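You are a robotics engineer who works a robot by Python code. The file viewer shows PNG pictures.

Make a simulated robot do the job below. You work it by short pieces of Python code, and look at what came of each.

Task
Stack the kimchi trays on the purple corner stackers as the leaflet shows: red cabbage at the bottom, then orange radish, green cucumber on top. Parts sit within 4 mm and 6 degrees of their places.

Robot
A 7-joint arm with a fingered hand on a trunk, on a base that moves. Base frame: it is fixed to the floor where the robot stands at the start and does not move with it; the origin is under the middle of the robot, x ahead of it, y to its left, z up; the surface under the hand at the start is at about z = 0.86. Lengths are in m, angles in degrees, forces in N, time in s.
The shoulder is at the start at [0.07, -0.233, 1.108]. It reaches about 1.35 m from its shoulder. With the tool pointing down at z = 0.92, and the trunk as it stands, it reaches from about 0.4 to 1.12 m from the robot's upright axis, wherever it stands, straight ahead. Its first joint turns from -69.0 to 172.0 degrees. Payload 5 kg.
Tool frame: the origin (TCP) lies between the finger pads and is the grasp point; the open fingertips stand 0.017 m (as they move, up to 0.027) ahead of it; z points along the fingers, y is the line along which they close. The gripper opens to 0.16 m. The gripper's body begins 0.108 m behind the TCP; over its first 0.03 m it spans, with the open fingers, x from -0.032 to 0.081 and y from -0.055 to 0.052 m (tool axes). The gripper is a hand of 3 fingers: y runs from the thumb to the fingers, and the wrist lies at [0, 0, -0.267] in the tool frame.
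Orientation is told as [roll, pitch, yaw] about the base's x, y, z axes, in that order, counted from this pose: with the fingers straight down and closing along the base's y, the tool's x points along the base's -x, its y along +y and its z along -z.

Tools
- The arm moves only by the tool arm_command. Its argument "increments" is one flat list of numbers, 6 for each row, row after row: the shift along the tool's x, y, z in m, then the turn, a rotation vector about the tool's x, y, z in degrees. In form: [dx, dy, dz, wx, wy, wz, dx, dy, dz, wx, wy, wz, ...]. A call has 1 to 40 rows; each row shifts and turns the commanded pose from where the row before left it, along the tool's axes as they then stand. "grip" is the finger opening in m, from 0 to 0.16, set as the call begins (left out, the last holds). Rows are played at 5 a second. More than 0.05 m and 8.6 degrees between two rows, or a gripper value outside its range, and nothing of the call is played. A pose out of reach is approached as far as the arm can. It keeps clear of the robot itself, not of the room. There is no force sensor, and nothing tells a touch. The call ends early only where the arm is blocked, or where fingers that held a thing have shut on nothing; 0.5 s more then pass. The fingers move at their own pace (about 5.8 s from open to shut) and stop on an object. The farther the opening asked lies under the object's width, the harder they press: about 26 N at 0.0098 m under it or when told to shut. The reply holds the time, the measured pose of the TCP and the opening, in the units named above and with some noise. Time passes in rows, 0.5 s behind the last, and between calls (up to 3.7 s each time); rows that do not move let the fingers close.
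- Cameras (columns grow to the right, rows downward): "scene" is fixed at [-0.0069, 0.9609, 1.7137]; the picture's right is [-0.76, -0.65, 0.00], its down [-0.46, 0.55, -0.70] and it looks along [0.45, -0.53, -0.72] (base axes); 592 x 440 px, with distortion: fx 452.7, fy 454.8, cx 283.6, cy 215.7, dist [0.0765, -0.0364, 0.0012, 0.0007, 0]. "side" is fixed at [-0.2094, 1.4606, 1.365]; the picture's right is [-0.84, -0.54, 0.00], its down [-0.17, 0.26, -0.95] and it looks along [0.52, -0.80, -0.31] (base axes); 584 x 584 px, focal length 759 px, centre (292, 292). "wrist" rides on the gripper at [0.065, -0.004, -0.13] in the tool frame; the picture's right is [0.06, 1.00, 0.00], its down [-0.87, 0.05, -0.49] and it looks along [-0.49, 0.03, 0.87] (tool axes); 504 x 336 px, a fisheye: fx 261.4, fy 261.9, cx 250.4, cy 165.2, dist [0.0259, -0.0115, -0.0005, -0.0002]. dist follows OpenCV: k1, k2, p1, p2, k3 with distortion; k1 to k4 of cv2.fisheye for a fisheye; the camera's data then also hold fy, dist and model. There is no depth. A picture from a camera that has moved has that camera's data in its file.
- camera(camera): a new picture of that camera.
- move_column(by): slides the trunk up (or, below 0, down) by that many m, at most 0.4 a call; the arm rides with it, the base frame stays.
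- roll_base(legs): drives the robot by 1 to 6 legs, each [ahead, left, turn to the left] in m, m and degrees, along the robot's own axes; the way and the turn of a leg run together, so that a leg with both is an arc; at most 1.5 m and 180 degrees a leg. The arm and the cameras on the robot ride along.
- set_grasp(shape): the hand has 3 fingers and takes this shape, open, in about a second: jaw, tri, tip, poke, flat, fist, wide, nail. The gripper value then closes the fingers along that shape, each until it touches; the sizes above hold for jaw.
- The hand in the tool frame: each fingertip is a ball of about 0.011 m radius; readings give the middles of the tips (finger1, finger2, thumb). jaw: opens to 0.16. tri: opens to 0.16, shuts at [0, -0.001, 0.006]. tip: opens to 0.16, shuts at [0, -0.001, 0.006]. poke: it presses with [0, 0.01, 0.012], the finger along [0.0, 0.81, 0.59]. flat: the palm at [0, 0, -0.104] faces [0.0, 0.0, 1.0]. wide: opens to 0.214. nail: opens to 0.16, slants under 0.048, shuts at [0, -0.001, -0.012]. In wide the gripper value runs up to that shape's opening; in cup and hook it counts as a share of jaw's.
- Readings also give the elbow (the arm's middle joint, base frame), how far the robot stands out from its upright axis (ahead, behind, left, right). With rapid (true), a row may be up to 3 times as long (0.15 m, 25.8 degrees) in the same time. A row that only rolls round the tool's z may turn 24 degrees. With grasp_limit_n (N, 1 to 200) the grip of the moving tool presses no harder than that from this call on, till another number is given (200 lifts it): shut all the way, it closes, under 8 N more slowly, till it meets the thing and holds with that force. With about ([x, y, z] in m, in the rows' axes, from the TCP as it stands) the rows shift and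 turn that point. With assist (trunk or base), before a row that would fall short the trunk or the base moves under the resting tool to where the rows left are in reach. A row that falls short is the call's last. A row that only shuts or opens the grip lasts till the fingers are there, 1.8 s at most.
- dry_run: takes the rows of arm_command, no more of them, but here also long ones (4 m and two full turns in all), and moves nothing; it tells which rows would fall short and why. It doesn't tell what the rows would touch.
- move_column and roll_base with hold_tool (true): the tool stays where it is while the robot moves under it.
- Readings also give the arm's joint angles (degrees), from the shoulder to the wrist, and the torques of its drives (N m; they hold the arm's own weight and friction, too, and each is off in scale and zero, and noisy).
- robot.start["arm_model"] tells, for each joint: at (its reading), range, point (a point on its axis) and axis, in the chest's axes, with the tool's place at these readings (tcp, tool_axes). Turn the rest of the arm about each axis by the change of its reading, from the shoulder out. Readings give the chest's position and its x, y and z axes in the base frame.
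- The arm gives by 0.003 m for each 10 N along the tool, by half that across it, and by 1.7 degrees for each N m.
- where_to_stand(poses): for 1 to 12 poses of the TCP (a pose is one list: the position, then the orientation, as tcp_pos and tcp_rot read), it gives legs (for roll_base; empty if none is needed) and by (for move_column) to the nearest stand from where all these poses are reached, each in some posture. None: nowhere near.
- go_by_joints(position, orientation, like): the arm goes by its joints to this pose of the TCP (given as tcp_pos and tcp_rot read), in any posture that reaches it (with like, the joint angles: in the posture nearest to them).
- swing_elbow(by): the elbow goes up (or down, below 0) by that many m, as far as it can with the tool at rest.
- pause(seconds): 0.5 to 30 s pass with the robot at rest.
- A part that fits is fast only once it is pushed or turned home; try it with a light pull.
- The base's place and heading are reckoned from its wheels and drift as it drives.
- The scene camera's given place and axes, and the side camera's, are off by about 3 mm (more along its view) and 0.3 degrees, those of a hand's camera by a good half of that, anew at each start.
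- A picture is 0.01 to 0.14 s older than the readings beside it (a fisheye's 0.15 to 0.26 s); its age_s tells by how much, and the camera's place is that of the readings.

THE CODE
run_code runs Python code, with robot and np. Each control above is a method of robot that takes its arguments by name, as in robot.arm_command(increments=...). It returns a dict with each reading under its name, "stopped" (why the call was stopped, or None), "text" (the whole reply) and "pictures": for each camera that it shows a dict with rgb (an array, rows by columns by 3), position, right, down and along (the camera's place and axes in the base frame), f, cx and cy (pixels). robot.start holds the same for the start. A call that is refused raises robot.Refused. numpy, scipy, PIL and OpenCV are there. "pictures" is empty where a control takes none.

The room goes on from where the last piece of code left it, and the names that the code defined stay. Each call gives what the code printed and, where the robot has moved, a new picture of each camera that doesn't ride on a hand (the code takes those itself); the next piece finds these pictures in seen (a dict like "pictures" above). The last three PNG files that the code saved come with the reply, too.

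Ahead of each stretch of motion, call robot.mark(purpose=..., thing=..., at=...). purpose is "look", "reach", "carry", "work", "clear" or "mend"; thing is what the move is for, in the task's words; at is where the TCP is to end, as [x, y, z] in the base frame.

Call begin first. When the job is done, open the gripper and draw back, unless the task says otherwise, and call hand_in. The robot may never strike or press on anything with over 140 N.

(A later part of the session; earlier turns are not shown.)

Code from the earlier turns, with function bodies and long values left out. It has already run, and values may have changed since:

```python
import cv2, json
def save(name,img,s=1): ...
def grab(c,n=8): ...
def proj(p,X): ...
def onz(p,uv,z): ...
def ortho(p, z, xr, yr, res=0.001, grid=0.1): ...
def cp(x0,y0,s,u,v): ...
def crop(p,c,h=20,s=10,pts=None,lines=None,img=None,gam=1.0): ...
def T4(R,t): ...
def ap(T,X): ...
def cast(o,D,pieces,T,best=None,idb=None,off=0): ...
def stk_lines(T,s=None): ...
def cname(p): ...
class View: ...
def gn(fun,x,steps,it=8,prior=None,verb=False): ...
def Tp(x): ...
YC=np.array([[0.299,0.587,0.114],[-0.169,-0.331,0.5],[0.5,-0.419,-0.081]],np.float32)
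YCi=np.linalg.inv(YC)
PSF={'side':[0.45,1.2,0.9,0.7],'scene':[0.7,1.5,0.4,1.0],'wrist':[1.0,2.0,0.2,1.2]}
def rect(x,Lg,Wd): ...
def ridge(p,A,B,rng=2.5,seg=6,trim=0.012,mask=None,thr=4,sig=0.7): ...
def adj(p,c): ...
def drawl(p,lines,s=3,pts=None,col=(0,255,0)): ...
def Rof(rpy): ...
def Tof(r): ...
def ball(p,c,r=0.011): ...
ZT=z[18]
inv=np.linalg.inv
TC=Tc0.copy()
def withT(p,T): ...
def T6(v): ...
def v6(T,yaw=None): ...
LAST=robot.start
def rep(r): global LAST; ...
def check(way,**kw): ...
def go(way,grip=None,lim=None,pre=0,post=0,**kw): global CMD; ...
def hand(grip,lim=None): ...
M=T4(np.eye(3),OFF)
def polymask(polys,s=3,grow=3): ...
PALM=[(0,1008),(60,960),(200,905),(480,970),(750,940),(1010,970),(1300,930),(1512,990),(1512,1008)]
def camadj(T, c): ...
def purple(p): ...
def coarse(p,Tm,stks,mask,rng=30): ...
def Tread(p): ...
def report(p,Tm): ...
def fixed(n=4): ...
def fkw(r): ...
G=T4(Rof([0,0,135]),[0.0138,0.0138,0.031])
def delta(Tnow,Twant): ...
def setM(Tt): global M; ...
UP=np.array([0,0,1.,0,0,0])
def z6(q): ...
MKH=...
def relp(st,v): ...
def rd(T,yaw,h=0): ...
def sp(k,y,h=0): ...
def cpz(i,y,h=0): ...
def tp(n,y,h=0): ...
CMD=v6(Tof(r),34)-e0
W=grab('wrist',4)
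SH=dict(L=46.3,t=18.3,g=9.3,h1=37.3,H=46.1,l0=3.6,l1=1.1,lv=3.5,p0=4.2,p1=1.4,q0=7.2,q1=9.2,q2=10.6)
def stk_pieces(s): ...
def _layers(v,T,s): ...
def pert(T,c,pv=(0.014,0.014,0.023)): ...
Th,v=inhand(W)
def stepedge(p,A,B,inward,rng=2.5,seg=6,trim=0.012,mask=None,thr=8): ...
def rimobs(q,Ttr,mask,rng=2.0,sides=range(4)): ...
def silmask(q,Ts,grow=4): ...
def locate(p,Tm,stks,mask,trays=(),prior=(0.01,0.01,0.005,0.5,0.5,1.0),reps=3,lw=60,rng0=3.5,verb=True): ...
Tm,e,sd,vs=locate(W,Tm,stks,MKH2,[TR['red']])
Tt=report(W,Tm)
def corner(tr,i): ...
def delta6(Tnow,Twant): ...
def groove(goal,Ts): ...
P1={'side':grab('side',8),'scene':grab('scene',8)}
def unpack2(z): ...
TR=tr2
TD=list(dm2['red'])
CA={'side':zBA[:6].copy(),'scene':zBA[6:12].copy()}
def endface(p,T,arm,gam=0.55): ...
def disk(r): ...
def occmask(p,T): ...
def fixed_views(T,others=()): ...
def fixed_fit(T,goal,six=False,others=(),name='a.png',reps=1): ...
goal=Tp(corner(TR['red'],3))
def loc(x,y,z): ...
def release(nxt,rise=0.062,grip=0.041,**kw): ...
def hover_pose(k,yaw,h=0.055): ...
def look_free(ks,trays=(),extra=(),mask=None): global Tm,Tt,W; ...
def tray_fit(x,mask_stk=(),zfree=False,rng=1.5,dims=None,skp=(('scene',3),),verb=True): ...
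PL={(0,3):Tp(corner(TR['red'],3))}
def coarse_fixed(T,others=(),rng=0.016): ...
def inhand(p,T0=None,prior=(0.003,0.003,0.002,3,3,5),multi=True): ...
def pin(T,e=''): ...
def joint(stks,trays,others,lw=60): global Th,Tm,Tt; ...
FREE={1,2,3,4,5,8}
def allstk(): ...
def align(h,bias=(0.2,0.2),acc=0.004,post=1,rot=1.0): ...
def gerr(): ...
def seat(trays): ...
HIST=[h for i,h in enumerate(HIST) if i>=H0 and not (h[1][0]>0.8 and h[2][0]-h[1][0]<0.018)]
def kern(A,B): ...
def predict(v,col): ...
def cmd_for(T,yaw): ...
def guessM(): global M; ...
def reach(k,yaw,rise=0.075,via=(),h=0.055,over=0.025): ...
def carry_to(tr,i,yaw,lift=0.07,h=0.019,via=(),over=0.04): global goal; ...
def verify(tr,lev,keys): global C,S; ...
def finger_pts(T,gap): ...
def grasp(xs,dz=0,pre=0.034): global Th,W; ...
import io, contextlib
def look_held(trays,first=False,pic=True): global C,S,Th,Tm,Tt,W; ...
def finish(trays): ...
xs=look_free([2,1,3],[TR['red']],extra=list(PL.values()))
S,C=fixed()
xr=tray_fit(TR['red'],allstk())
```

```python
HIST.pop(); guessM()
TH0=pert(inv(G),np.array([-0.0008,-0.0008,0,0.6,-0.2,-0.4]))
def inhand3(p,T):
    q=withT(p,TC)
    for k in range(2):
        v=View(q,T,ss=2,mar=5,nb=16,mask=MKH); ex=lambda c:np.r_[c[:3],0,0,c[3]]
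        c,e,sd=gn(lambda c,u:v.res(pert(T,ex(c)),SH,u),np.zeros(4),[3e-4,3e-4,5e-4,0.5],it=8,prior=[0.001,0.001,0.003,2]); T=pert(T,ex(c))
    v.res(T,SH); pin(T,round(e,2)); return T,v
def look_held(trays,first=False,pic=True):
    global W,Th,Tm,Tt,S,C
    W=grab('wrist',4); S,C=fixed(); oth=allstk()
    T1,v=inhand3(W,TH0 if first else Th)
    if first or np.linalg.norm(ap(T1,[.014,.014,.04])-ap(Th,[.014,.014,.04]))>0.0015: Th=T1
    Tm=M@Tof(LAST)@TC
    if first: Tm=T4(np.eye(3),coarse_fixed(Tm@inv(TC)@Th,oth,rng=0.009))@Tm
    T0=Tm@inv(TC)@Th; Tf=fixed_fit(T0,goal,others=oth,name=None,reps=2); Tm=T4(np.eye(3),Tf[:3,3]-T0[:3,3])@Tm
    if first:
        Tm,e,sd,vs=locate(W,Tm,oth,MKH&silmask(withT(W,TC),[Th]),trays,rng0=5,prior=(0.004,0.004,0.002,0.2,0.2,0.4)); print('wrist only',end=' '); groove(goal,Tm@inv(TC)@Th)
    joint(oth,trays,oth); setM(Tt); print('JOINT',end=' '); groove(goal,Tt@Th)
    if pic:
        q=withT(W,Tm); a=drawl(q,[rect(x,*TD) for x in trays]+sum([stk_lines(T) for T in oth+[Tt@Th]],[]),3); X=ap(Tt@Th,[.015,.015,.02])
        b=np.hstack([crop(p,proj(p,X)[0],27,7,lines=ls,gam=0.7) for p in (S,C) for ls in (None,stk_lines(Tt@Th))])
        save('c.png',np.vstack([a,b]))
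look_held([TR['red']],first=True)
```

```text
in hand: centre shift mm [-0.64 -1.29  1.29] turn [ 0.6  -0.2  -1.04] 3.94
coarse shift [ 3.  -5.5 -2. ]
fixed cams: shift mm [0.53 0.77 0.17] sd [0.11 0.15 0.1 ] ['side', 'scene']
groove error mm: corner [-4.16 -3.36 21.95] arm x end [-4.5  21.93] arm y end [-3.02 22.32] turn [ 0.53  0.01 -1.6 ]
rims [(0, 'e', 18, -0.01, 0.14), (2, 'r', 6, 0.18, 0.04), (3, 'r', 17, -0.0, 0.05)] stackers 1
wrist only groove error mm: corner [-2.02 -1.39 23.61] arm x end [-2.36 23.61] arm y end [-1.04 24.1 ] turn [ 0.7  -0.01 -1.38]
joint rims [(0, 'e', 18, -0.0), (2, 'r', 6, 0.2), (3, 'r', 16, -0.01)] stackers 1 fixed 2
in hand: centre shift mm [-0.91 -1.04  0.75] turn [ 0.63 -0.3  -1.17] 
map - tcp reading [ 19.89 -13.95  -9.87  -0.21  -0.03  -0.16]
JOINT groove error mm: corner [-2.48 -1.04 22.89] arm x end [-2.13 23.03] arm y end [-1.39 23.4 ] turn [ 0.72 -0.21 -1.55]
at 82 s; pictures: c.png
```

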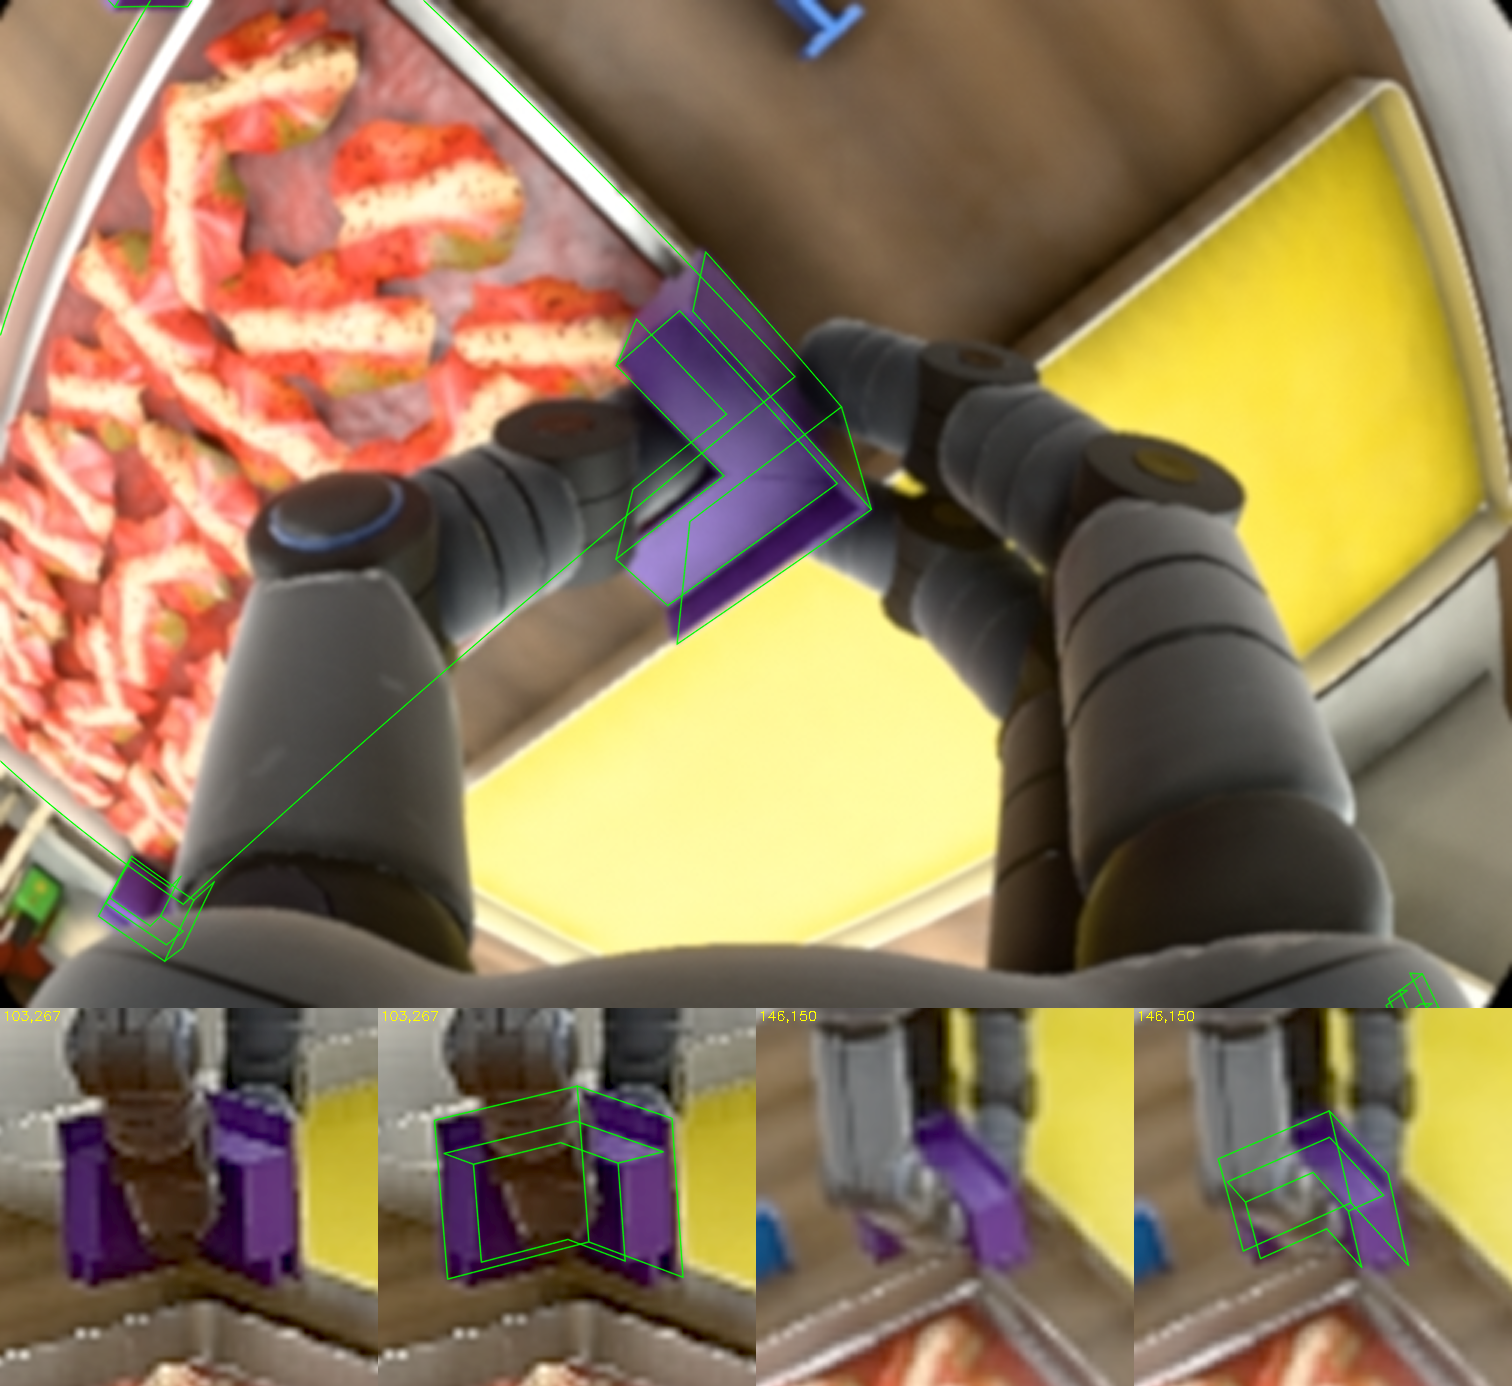

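```python
def _layers(v,T,s):
    b,i=cast(v.p['position'],v.D,stk_pieces(s),T)
    if v.occ is not None: i[v.occ<b]=0
    Pl=((((v.p['position']-T[:3,3])@T[:3,:3])[:,None]+b*(T[:3,:3].T.astype(np.float32)@v.D)-0.023)/0.023).astype(np.float32)
    sh=(v.h*v.ss,v.w*v.ss); i=i.reshape(sh); Pl=Pl.reshape(3,*sh); out=[]; big=cname(v.p)=='wrist'; v.thin=[]
    dn=lambda m:cv2.resize(m,(v.w,v.h),interpolation=cv2.INTER_AREA)
    for j in range(17):
        m=(i==j)
        if j and not m.any(): continue
        m=m.astype(np.float32); out.append(dn(m)); arm=(j+1)%2
        if j in (13,14): v.thin.append(len(out)-2)
        if j in (3,4,5,6,11,12): out.append(dn(m*Pl[2])*0.3)
        if big and j in (1,2,5,6,11,12,15,16): out.append(dn(m*Pl[arm])*0.3)
        if big and j in (1,2): out.append(dn(m*(Pl[1-arm]+0.5))*0.6)
    return out
def _res(v,T,s,upd=False):
    Ls=v.layers(T,s); s1,s2,k,sc=PSF[cname(v.p)]; y=v.y@YC.T; fit=np.zeros_like(y); pen=[]
    for ch in ([0],[1,2]):
        Q=[]
        for a in Ls:
            if ch==[0]: a=cv2.GaussianBlur(a,(7,7),s1); a=a+k*(a-cv2.GaussianBlur(a,(0,0),s2)) if k>0.05 else a
            else: a=cv2.GaussianBlur(a,(7,7),sc)
            Q.append(a[v.m])
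        F=np.array(Q[1:]).T; A=np.hstack([F,v.B*Q[0][:,None]]); Aw=A*v.wt[:,None]
        yy=y[:,ch]; fg=Q[0]<0.2; bg=Q[0]>0.8
        if not hasattr(v,'med'): v.med=(np.median(y[fg],0) if fg.any() else y.mean(0),np.median(y[bg],0) if bg.any() else y.mean(0))
        base=np.outer(1-Q[0],v.med[0][ch])+np.outer(Q[0],v.med[1][ch]); lam=np.full(A.shape[1],0.3); lam[v.thin]=1.5 if ch==[0] else 60
        c=np.linalg.solve(Aw.T@Aw+np.diag(lam),Aw.T@((yy-base)*v.wt[:,None])); fit[:,ch]=base+A@c
    v.fit=fit@YCi.T; r=(fit-y)*[1,1.3,1.3]
    if upd: v.wt=1/np.sqrt(1+(np.linalg.norm(r,axis=1)/18)**2)
    return (r*v.wt[:,None]).ravel()
View.layers=_layers; View.res=_res
HIST.pop()
look_held([TR['red']],first=True)
```

```text
in hand: centre shift mm [-0.76 -1.09  0.69] turn [ 0.6  -0.2  -1.12] 3.87
coarse shift [ 2. -2.  1.]
fixed cams: shift mm [0.09 0.1  0.17] sd [0.1  0.14 0.09] ['side', 'scene']
groove error mm: corner [-2.87 -1.27 22.81] arm x end [-2.57 22.79] arm y end [-1.57 23.18] turn [ 0.53  0.01 -1.84]
rims [(0, 'e', 18, -0.01, 0.14), (2, 'r', 6, 0.13, 0.07), (3, 'r', 17, -0.01, 0.04)] stackers 1
wrist only groove error mm: corner [-2.66 -1.21 23.64] arm x end [-2.29 23.65] arm y end [-1.58 24.1 ] turn [ 0.64 -0.02 -1.53]
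joint rims [(0, 'e', 18, -0.0), (2, 'r', 6, 0.2), (3, 'r', 16, -0.02)] stackers 1 fixed 2
in hand: centre shift mm [-0.81 -0.92  0.44] turn [ 0.82 -0.38 -1.23] 
map - tcp reading [ 19.86 -14.03  -9.59  -0.16  -0.05  -0.21]
JOINT groove error mm: corner [-2.48 -0.81 22.82] arm x end [-1.99 22.99] arm y end [-1.3  23.46] turn [ 0.89 -0.25 -1.66]
at 82 s; pictures: c.png
```

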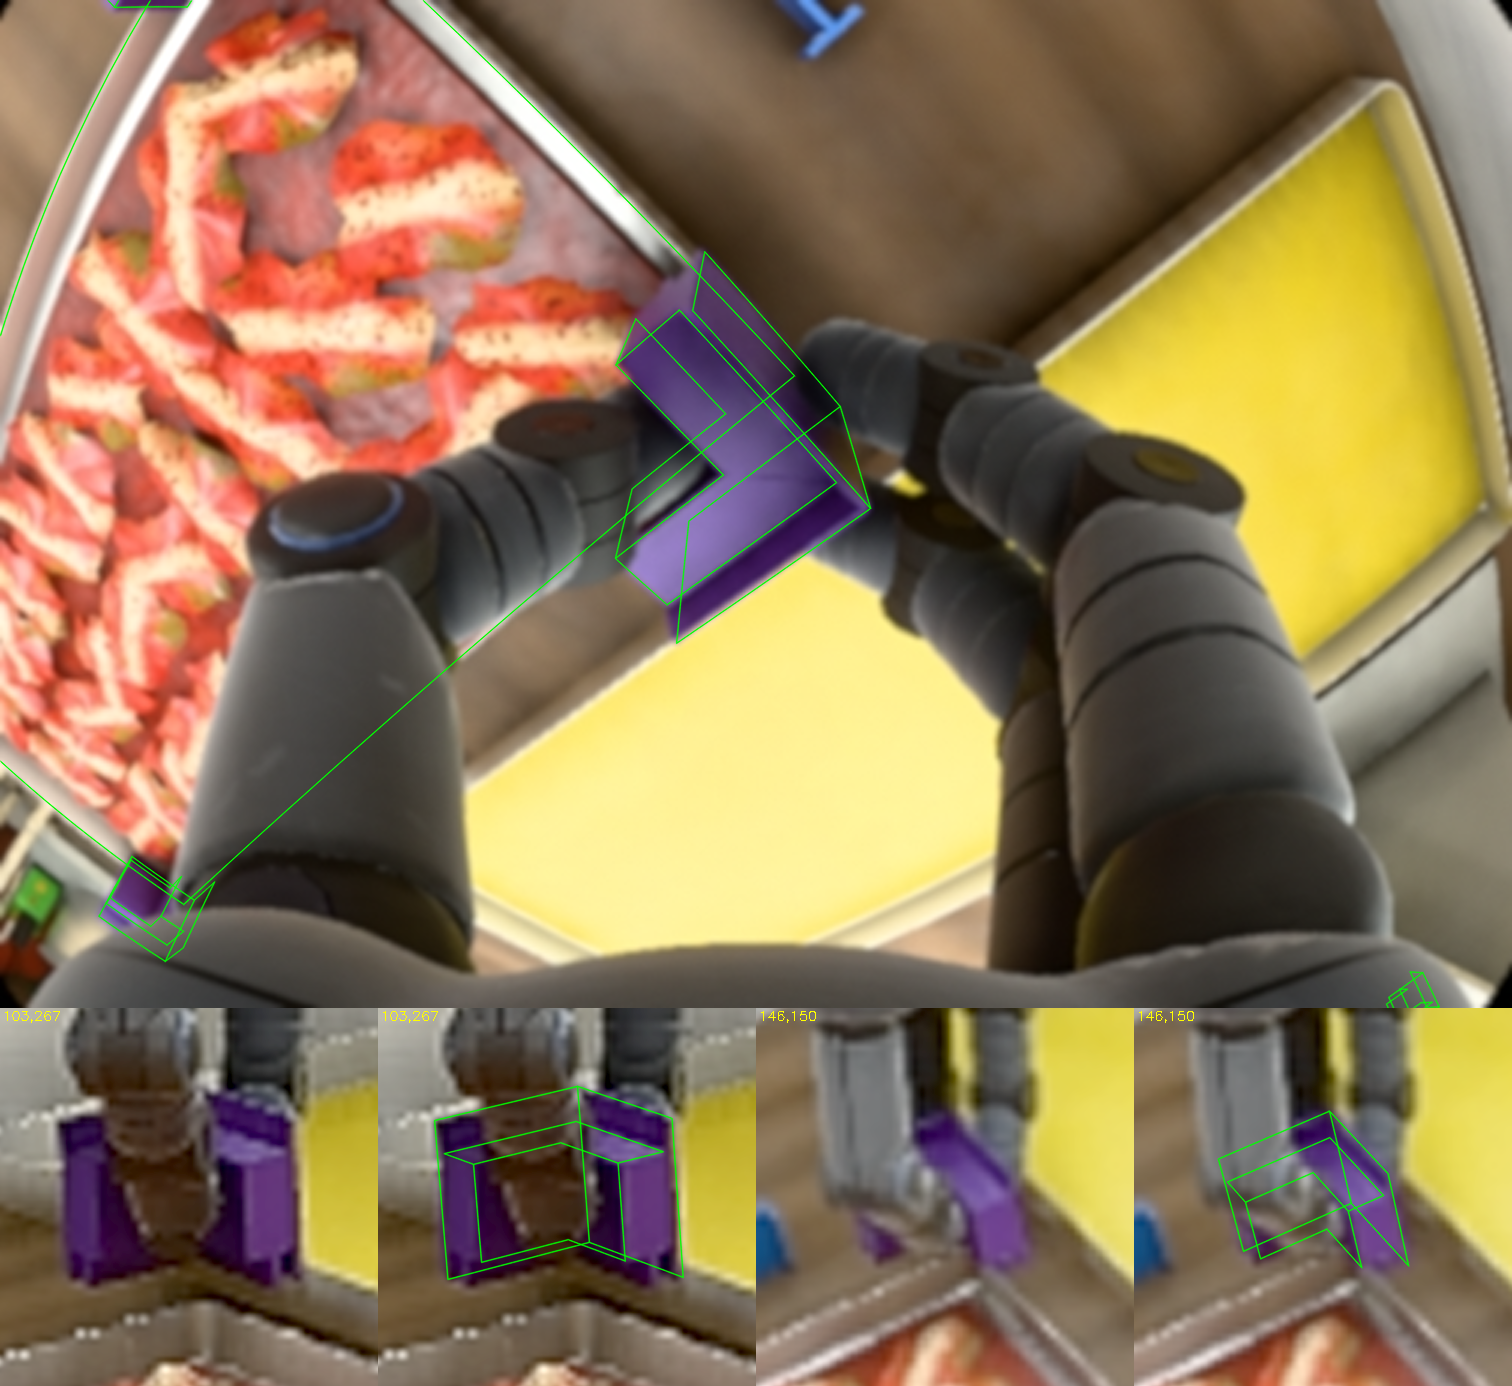

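```python
print(finish([TR['red']]))
```

```text
move [ -1.26   2.83 -12.01   0.81   0.45   1.66]
5 rows t 83.1 stop None tcp [  0.7982   0.4672   0.9115   0.8      0.2    215.9   ] err mm/deg [-2.09  0.23  0.88 -0.01 -0.25 -0.09] gap 0.0151
  q [96.3, 13.5, -129.4, 72.9, -55.1, 15.2, -140.6] tq [62.54, 0.28, 14.05, -6.02, -0.03, -0.11, -0.19] elbow [0.5761, 0.171, 1.4983] trunk [-0.851, 0.089]
  tips [[0.0151, 0.0186, 0.0064], [-0.0152, 0.0174, 0.0061], [0.0006, -0.0187, 0.0043]]
in hand: centre shift mm [-0.72 -1.08  0.81] turn [ 0.82 -0.38 -0.89] 3.68
fixed cams: shift mm [ 0.   -0.06 -0.15] sd [0.16 0.21 0.13] ['side', 'scene']
groove error mm: corner [-0.85 -0.66 10.47] arm x end [-0.76 10.44] arm y end [-0.75 10.54] turn [ 0.11  0.04 -0.15]
joint rims [(0, 'e', 17, 0.04), (1, 'r', 4, 0.1), (2, 'r', 4, 0.22), (3, 'r', 12, 0.04)] stackers 1 fixed 2
in hand: centre shift mm [-1.08 -0.6  -0.16] turn [ 1.38 -0.51 -1.03] 
map - tcp reading [ 19.13 -11.97  -9.6   -0.13   0.02  -0.17]
JOINT groove error mm: corner [ 0.46  0.92 10.95] arm x end [ 1.2  11.08] arm y end [ 0.19 11.48] turn [ 0.75 -0.19  0.39]
5 rows t 84.2 stop None tcp [  0.7982   0.4686   0.9053   0.8      0.1    215.9   ] err mm/deg [-2.92  1.91  2.35 -0.01 -0.35 -0.09] gap 0.0152
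  q [95.7, 13.2, -129.6, 72.1, -54.8, 15.2, -140.9] tq [62.51, 0.82, 14.45, -7.01, -0.11, -0.45, -0.27] elbow [0.5739, 0.1729, 1.4922] trunk [-0.851, 0.089]
  tips [[0.015, 0.0166, 0.0061], [-0.0152, 0.0174, 0.0061], [0.0006, -0.0187, 0.0043]]
in hand: centre shift mm [-0.24 -1.23  1.1 ] turn [ 1.38 -0.52 -0.59] 3.65
fixed cams: shift mm [-0.31 -0.48 -0.4 ] sd [0.16 0.19 0.15] ['side', 'scene']
groove error mm: corner [ 1.   -0.08  3.93] arm x end [0.27 3.94] arm y end [0.65 4.45] turn [ 0.74 -0.02  0.49]
joint rims [(0, 'e', 18, 0.01), (1, 'r', 5, 0.12), (2, 'r', 4, -0.04), (3, 'r', 10, 0.08)] stackers 1 fixed 2
in hand: centre shift mm [-0.94 -0.7   0.22] turn [ 2.13  0.8  -0.72] 
map - tcp reading [ 20.3  -13.44 -10.72  -0.01   0.07  -0.12]
JOINT groove error mm: corner [ 0.22 -0.12  4.14] arm x end [0.41 3.26] arm y end [-0.29  5.17] turn [1.44 1.25 0.73]
4 rows t 85.5 stop None tcp [  0.7988   0.4687   0.8999   0.8      0.2    215.9   ] err mm/deg [-2.42  2.01  3.64 -0.01 -0.25 -0.09] gap 0.0157
  q [95.3, 13.1, -129.7, 71.7, -54.6, 15.1, -141.0] tq [58.51, 1.25, 12.58, -6.37, 0.61, -0.81, -0.11] elbow [0.5727, 0.1741, 1.4883] trunk [-0.851, 0.089]
  tips [[0.015, 0.0166, 0.0061], [-0.0152, 0.0174, 0.0061], [0.0006, -0.0187, 0.0043]]
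in hand: centre shift mm [-0.95 -0.3   1.57] turn [ 2.13  0.81 -1.47] 3.67
fixed cams: shift mm [-0.28 -0.15  0.02] sd [0.22 0.33 0.19] ['side', 'scene']
groove error mm: corner [-0.49  0.04 -0.45] arm x end [ 0.3  -1.32] arm y end [-0.73  0.55] turn [1.41 1.23 0.35]
joint rims [(0, 'e', 19, 0.0), (1, 'r', 6, 0.02), (2, 'r', 4, -0.09), (3, 'r', 8, 0.0)] stackers 1 fixed 2
in hand: centre shift mm [-1.36 -0.66  1.28] turn [ 0.53  1.53 -0.99] 
map - tcp reading [ 19.51 -13.59 -10.24   0.04   0.08  -0.17]
JOINT groove error mm: corner [-0.58 -0.55  0.64] arm x end [-0.26 -0.72] arm y end [-0.87  0.45] turn [-0.28  1.91  0.4 ]
True
at 85 s; pictures: scene, side, c.png
```

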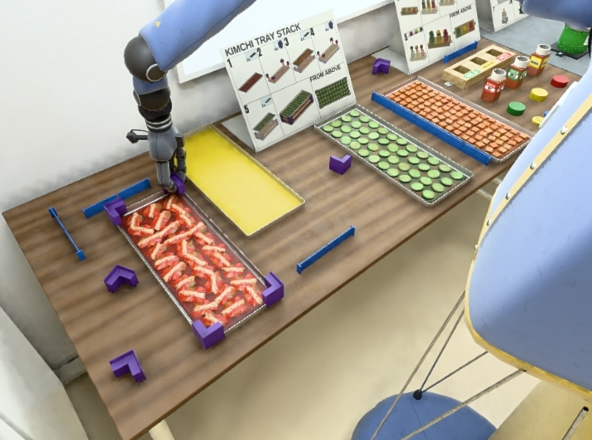

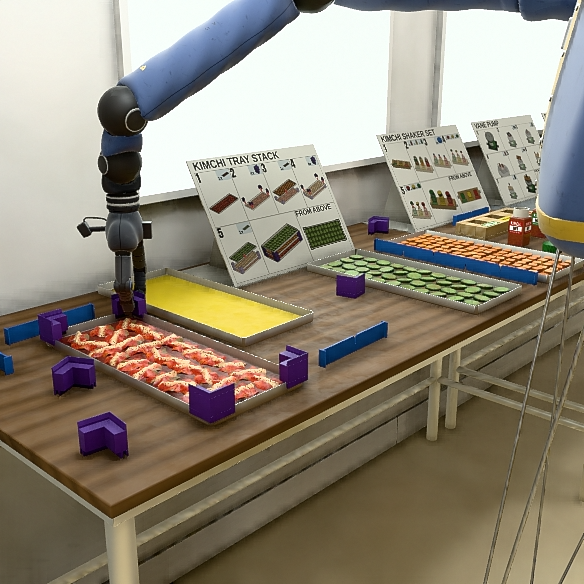

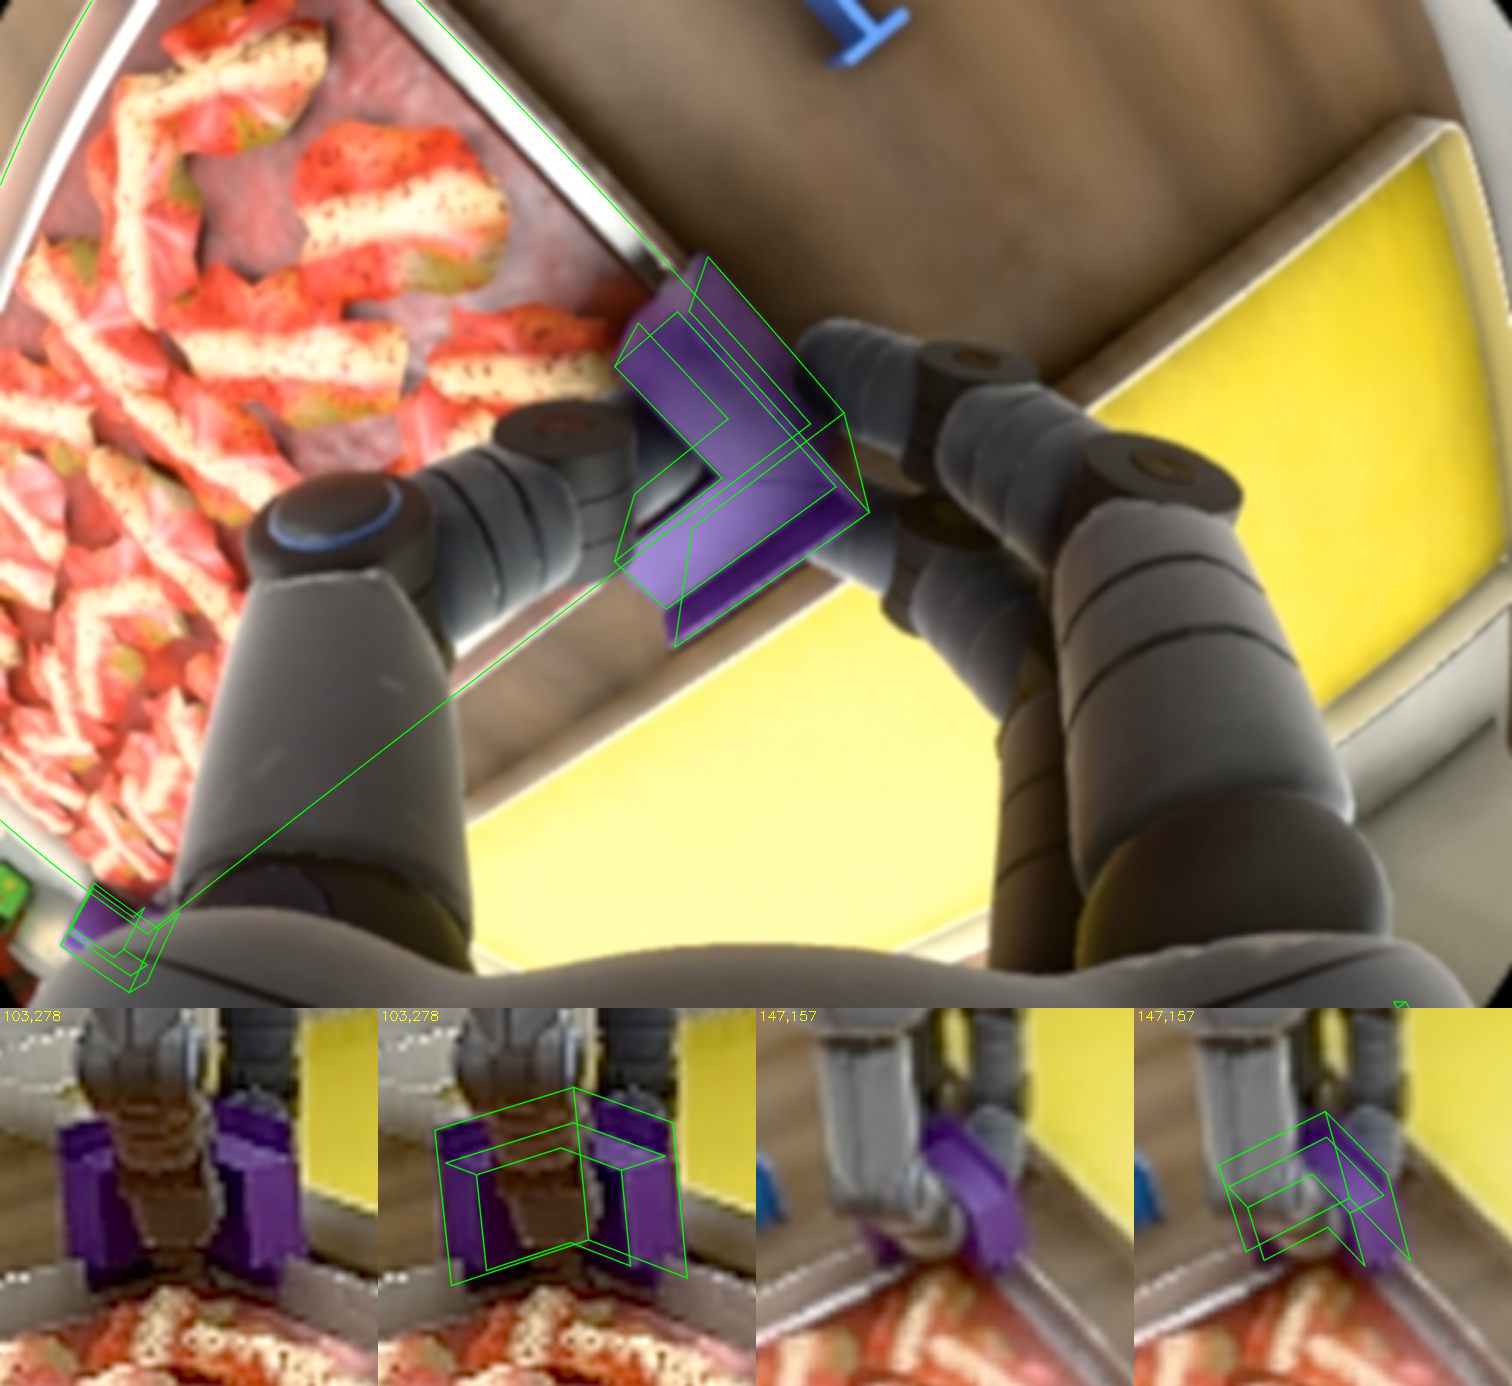

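```python
release(None); PL[(0,1)]=goal
def tray_tool(x,yaw,h):   # tool over the tray's middle, fingertip centres h above the table
    return T4(Rof([0,0,yaw]),[x[0],x[1],ZT+h+0.006])
yo=TR['org'][3]+180
tg=cmd_for(tray_tool(TR['org'],yo,0.085),yo); print(tg)
robot.mark(purpose='reach',thing='orange radish tray',at=(tg[:3]-[0,0,0.06]).tolist())
way=[CMD+0.08*UP,np.array([0.57,0.26,0.99,0,0,200]),tg+[0.03,0.12,0.04,0,0,4],tg]
print(check(way))
go(way[:1],vend=0.02,acc=0.014)
go(way[1:],grip=0.14,post=1,blend=0.06); guessM()
W=grab('wrist',4); q=withT(W,M@Tof(LAST)@TC); save('c.png',drawl(q,[rect(TR[n],*TD) for n in ('org','grn')],3))
verify(TR['red'],0,[0,1,2,3]); xr=tray_fit(TR['red'],allstk())
```

```text
4 rows t 87.2 stop None tcp [  0.7987   0.469    0.8998   0.9      0.2    215.9   ] err mm/deg [-2.52  2.31  1.04  0.09 -0.25 -0.09] gap 0.0409
  q [95.4, 13.1, -129.6, 72.0, -54.6, 14.9, -140.9] tq [61.81, -1.4, 14.63, -7.23, -0.29, 0.07, -0.34] elbow [0.5727, 0.1741, 1.4883] trunk [-0.851, 0.089]
  tips [[0.0148, 0.0314, 0.0055], [-0.015, 0.0313, 0.0063], [0.0003, -0.0325, 0.0053]]
[  0.3933  -0.34     0.9484   0.       0.     169.9233]
every row is in reach
4 rows t 88.5 stop None tcp [  0.7985   0.4677   0.9787   0.9      0.4    216.1   ] err mm/deg [-2.72  1.01 -0.06  0.09 -0.05  0.11] gap 0.0409
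  q [101.0, 14.8, -128.0, 76.1, -58.1, 17.1, -140.1] tq [61.7, 0.91, 14.12, -7.04, -0.06, 0.03, -0.31] elbow [0.5665, 0.1583, 1.5418] trunk [-0.851, 0.089]
  tips [[0.0148, 0.0314, 0.0055], [-0.015, 0.0313, 0.0063], [0.0003, -0.0325, 0.0053]]
26 rows t 94.5 stop None tcp [  0.3917  -0.339    0.9498  -0.1      0.     170.    ] err mm/deg [-1.58  0.97  1.38 -0.1   0.    0.08] gap 0.1401
  q [94.8, 109.0, -111.8, 110.2, -74.1, -7.8, -156.7] tq [2.75, -4.17, 18.26, 1.71, -0.13, 0.23, -0.24] elbow [-0.0107, -0.4148, 1.4359] trunk [-0.851, 0.089]
  tips [[0.0153, 0.0811, 0.0055], [-0.015, 0.0802, 0.0076], [0.0007, -0.082, 0.005]]
corner 0 fixed cams: shift mm [0.08 0.   0.04] sd [0.17 0.11 0.1 ] ['side', 'scene']
groove error mm: corner [ 0.3   0.51 -0.08] arm x end [ 0.57 -0.39] arm y end [0.24 0.06] turn [0.2  0.43 0.09]
corner 1 fixed cams: shift mm [0.39 0.19 0.11] sd [0.09 0.12 0.06] ['side', 'scene']
groove error mm: corner [ 0.91 -0.07 -0.04] arm x end [0.17 0.03] arm y end [ 0.67 -0.18] turn [-0.21 -0.1   0.33]
corner 2 fixed cams: shift mm [-0.07  0.08  0.05] sd [0.08 0.08 0.07] ['side', 'scene']
groove error mm: corner [-0.03  0.41  0.16] arm x end [0.14 0.68] arm y end [ 0.25 -0.62] turn [-1.1  -0.72 -0.39]
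corner 3 fixed cams: shift mm [ 0.12  0.24 -0.15] sd [0.07 0.08 0.06] ['side', 'scene']
groove error mm: corner [-0.27  0.92 -0.36] arm x end [ 0.77 -0.26] arm y end [-0.11 -0.11] turn [ 0.35 -0.14 -0.22]
tray change mm/deg [ 0.03 -0.06 -0.    0.01] [('si', 0, 6, 0.0), ('si', 1, 22, 0.05), ('si', 2, 7, 0.09), ('si', 3, 20, -0.01), ('sc', 0, 5, 0.0), ('sc', 1, 18, -0.09), ('sc', 2, 7, -0.1)]
at 94 s; pictures: scene, side, c.png, b.png
```

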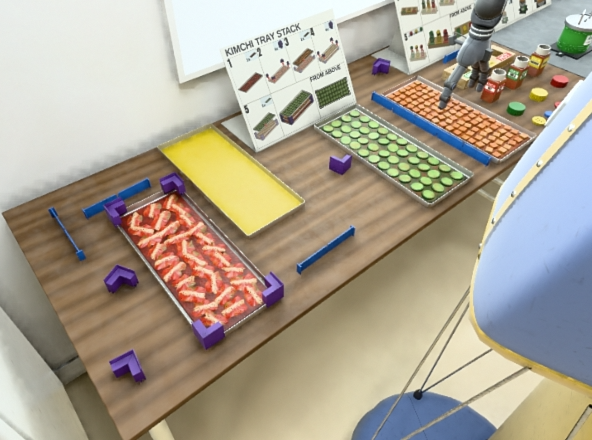

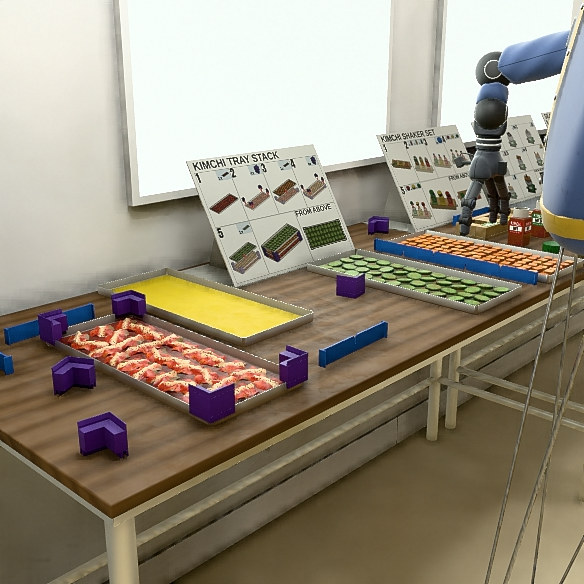

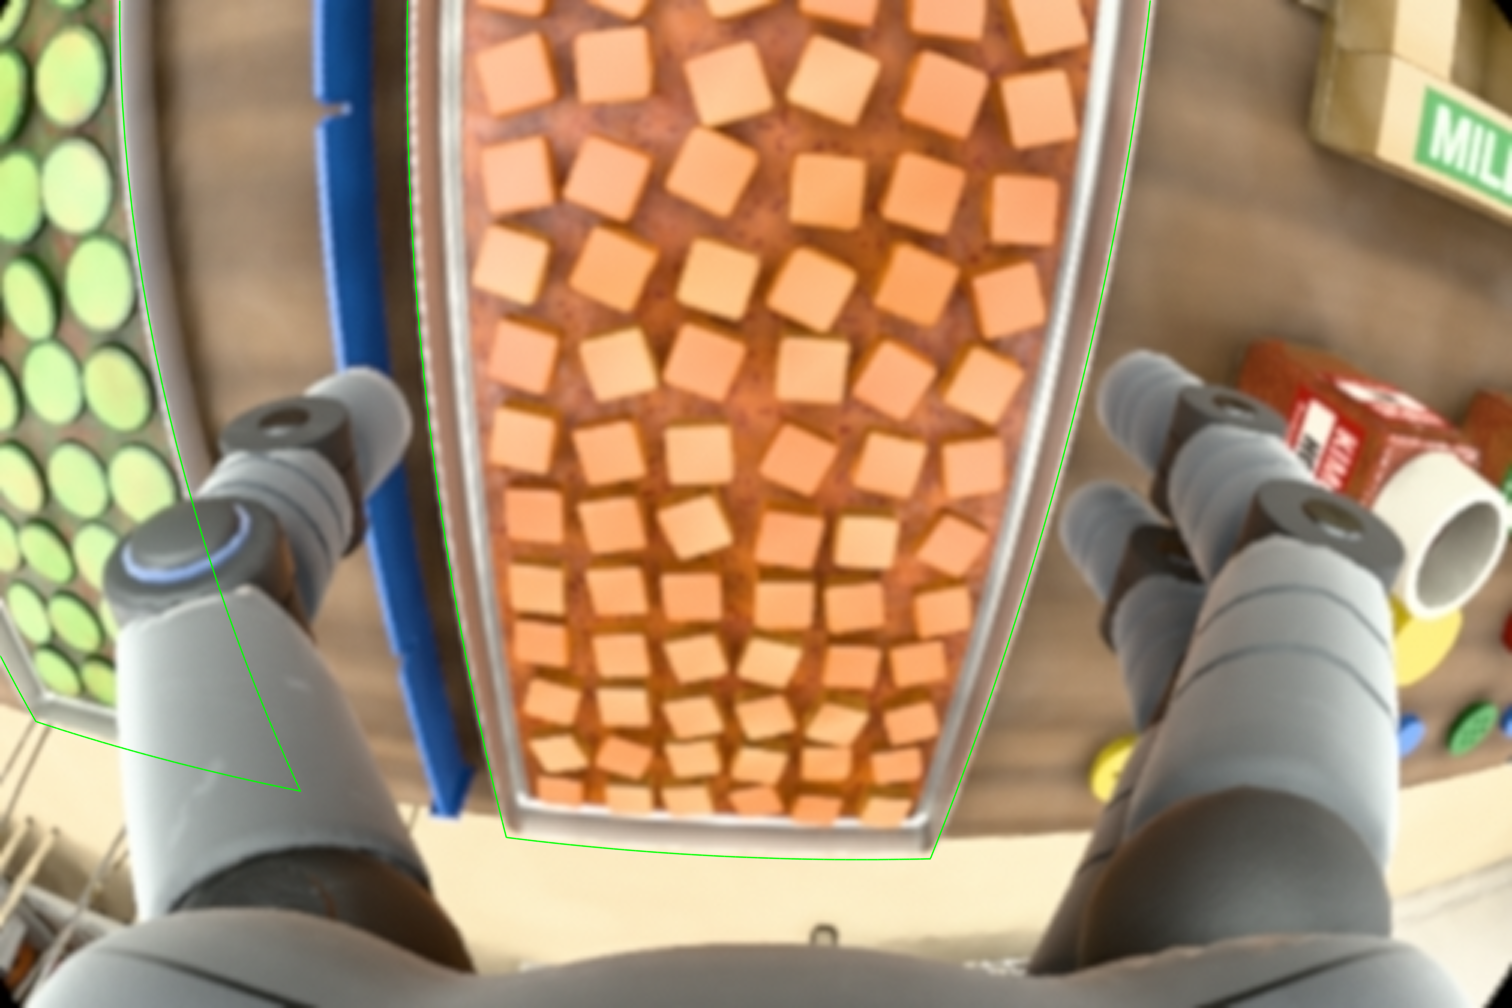

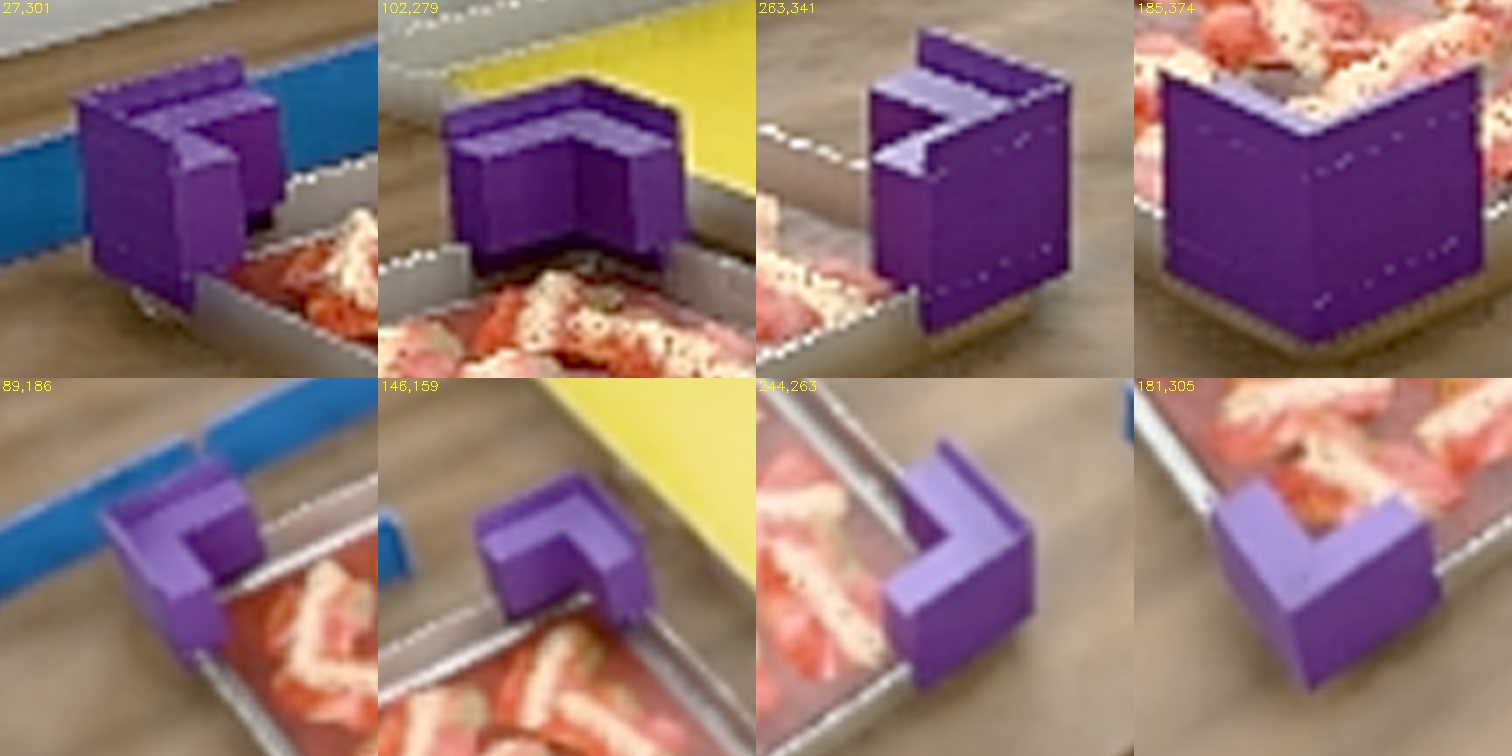

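```python
MK140=polymask([PALM,[(135,920),(118,640),(103,570),(140,515),(195,495),(225,455),(220,425),(260,398),(305,395),(350,368),(395,378),(413,420),(400,470),(365,505),(362,545),(315,630),(420,860),(475,970)],
 [(1098,400),(1110,365),(1145,350),(1200,380),(1270,400),(1320,480),(1380,505),(1403,560),(1390,600),(1400,780),(1395,940),(1030,970),(1120,770),(1138,720),(1100,620),(1060,530),(1075,492),(1115,482),(1150,500),(1145,470)]])
def wrist_rims(q,x,mask,dims=None,rng=3.5,sides=range(4)):
    l=rect(x,*(dims or TD)); Ti=inv(Tp(x)); out={}
    for i in sides:
        uv=ridge(q,l[i],l[i+1],rng=rng,mask=mask,sig=0.9,thr=1.5)
        if len(uv)>2: out[i]=ap(Ti,onz(q,uv,x[2]))[:,:2]
    return out
Tm=M@Tof(LAST)@TC; q=withT(W,Tm); print(v6(Tm@inv(TC),170))
for n in ('org','grn'):
    for i,X in wrist_rims(q,TR[n],MK140).items():
        a,b=(0,1) if i%2 else (1,0); print(n,i,np.round(X[::max(1,len(X)//8)]*1e3,1).tolist())
Ti=inv(Tp(TR['org']))
print('div bottom',ap(Ti,onz(q,[cp(0,0,3,372,60),cp(0,0,3,380,250),cp(0,0,3,432,620)],ZT))[:,:2])
print('div top',ap(Ti,onz(q,[cp(0,0,3,324,60),cp(0,0,3,333,250),cp(0,0,3,397,620)],ZT+0.031))[:,:2])
print('bottle',ap(Ti,onz(q,[cp(0,0,3,1252,342),cp(0,0,3,1240,385)],ZT))[:,:2],ap(Ti,onz(q,[cp(0,0,3,1400,580)],ZT+0.102)))
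S,C=fixed(8); tips=ap(Tm@inv(TC),np.array(LAST['fingertips']))
save('b.png',np.hstack([crop(p,proj(p,tips.mean(0))[0],40,10,lines=[ball(p,t) for t in tips],gam=0.8) for p in (S,C)]))
ims=[]
for h in (0.008,0.013,0.018):
    o=[ortho(p,ZT+h,(0.33,0.47),(-0.47,-0.25),0.0004,0) for p in (q,adj(P1['scene'],CA['scene']))]
    ims.append(np.hstack([o[0],o[1],np.dstack([o[0][...,1],o[1][...,1],o[1][...,1]])]))
save('a.png',np.vstack(ims))
for h in np.arange(0.006,0.022,0.002):
    o=[ortho(p,ZT+h,(0.3,0.46),(-0.42,-0.29),0.001,0)[...,1].astype(float).ravel() for p in (q,adj(P1['scene'],CA['scene']))]; print(round(h,3),round(np.corrcoef(*o)[0,1],2),end='; ')
```

```text
[  0.3984  -0.3566   0.9392  -0.1      0.     169.7127]
org 1 [[100.5, -96.0], [75.3, -96.0], [50.3, -96.1], [24.8, -96.0], [-2.0, -96.1], [-30.6, -96.1], [-62.3, -96.1], [-98.2, -96.0], [-140.4, -96.0], [-191.9, -96.0]]
org 2 [[-227.0, -78.9], [-227.8, -62.6], [-226.6, -46.2], [-227.1, -30.3], [-225.7, -14.4], [-226.6, 1.3], [-226.4, 17.0], [-226.8, 32.8], [-227.8, 48.8], [-226.6, 64.7]]
org 3 [[-212.2, 95.3], [-156.2, 94.6], [-111.7, 94.7], [-74.3, 94.5], [-41.9, 94.4], [-12.8, 94.4], [13.9, 94.4], [39.2, 94.2], [63.7, 94.2]]
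grn 1 [[90.8, -95.4], [73.5, -94.9], [56.2, -95.0], [38.8, -95.0], [21.2, -94.9], [3.4, -95.1], [-15.1, -94.7], [-34.1, -94.5], [-54.0, -94.5]]
grn 2 [[-228.9, 40.1], [-228.9, 54.5], [-229.4, 70.1]]
div bottom [[ 0.0763  0.1157]
 [ 0.0184  0.1157]
 [-0.1223  0.1158]]
div top [[ 0.0763  0.1144]
 [ 0.0254  0.1148]
 [-0.0977  0.1137]]
bottle [[ 0.0116 -0.1674]
 [-0.0042 -0.1676]] [[-0.0148 -0.1619  0.0825]]
0.006 -0.39; 0.008 -0.2; 0.01 0.14; 0.012 0.52; 0.014 0.7; 0.016 0.59; 0.018 0.3; 0.02 -0.01;
at 94 s; pictures: b.png, a.png
```

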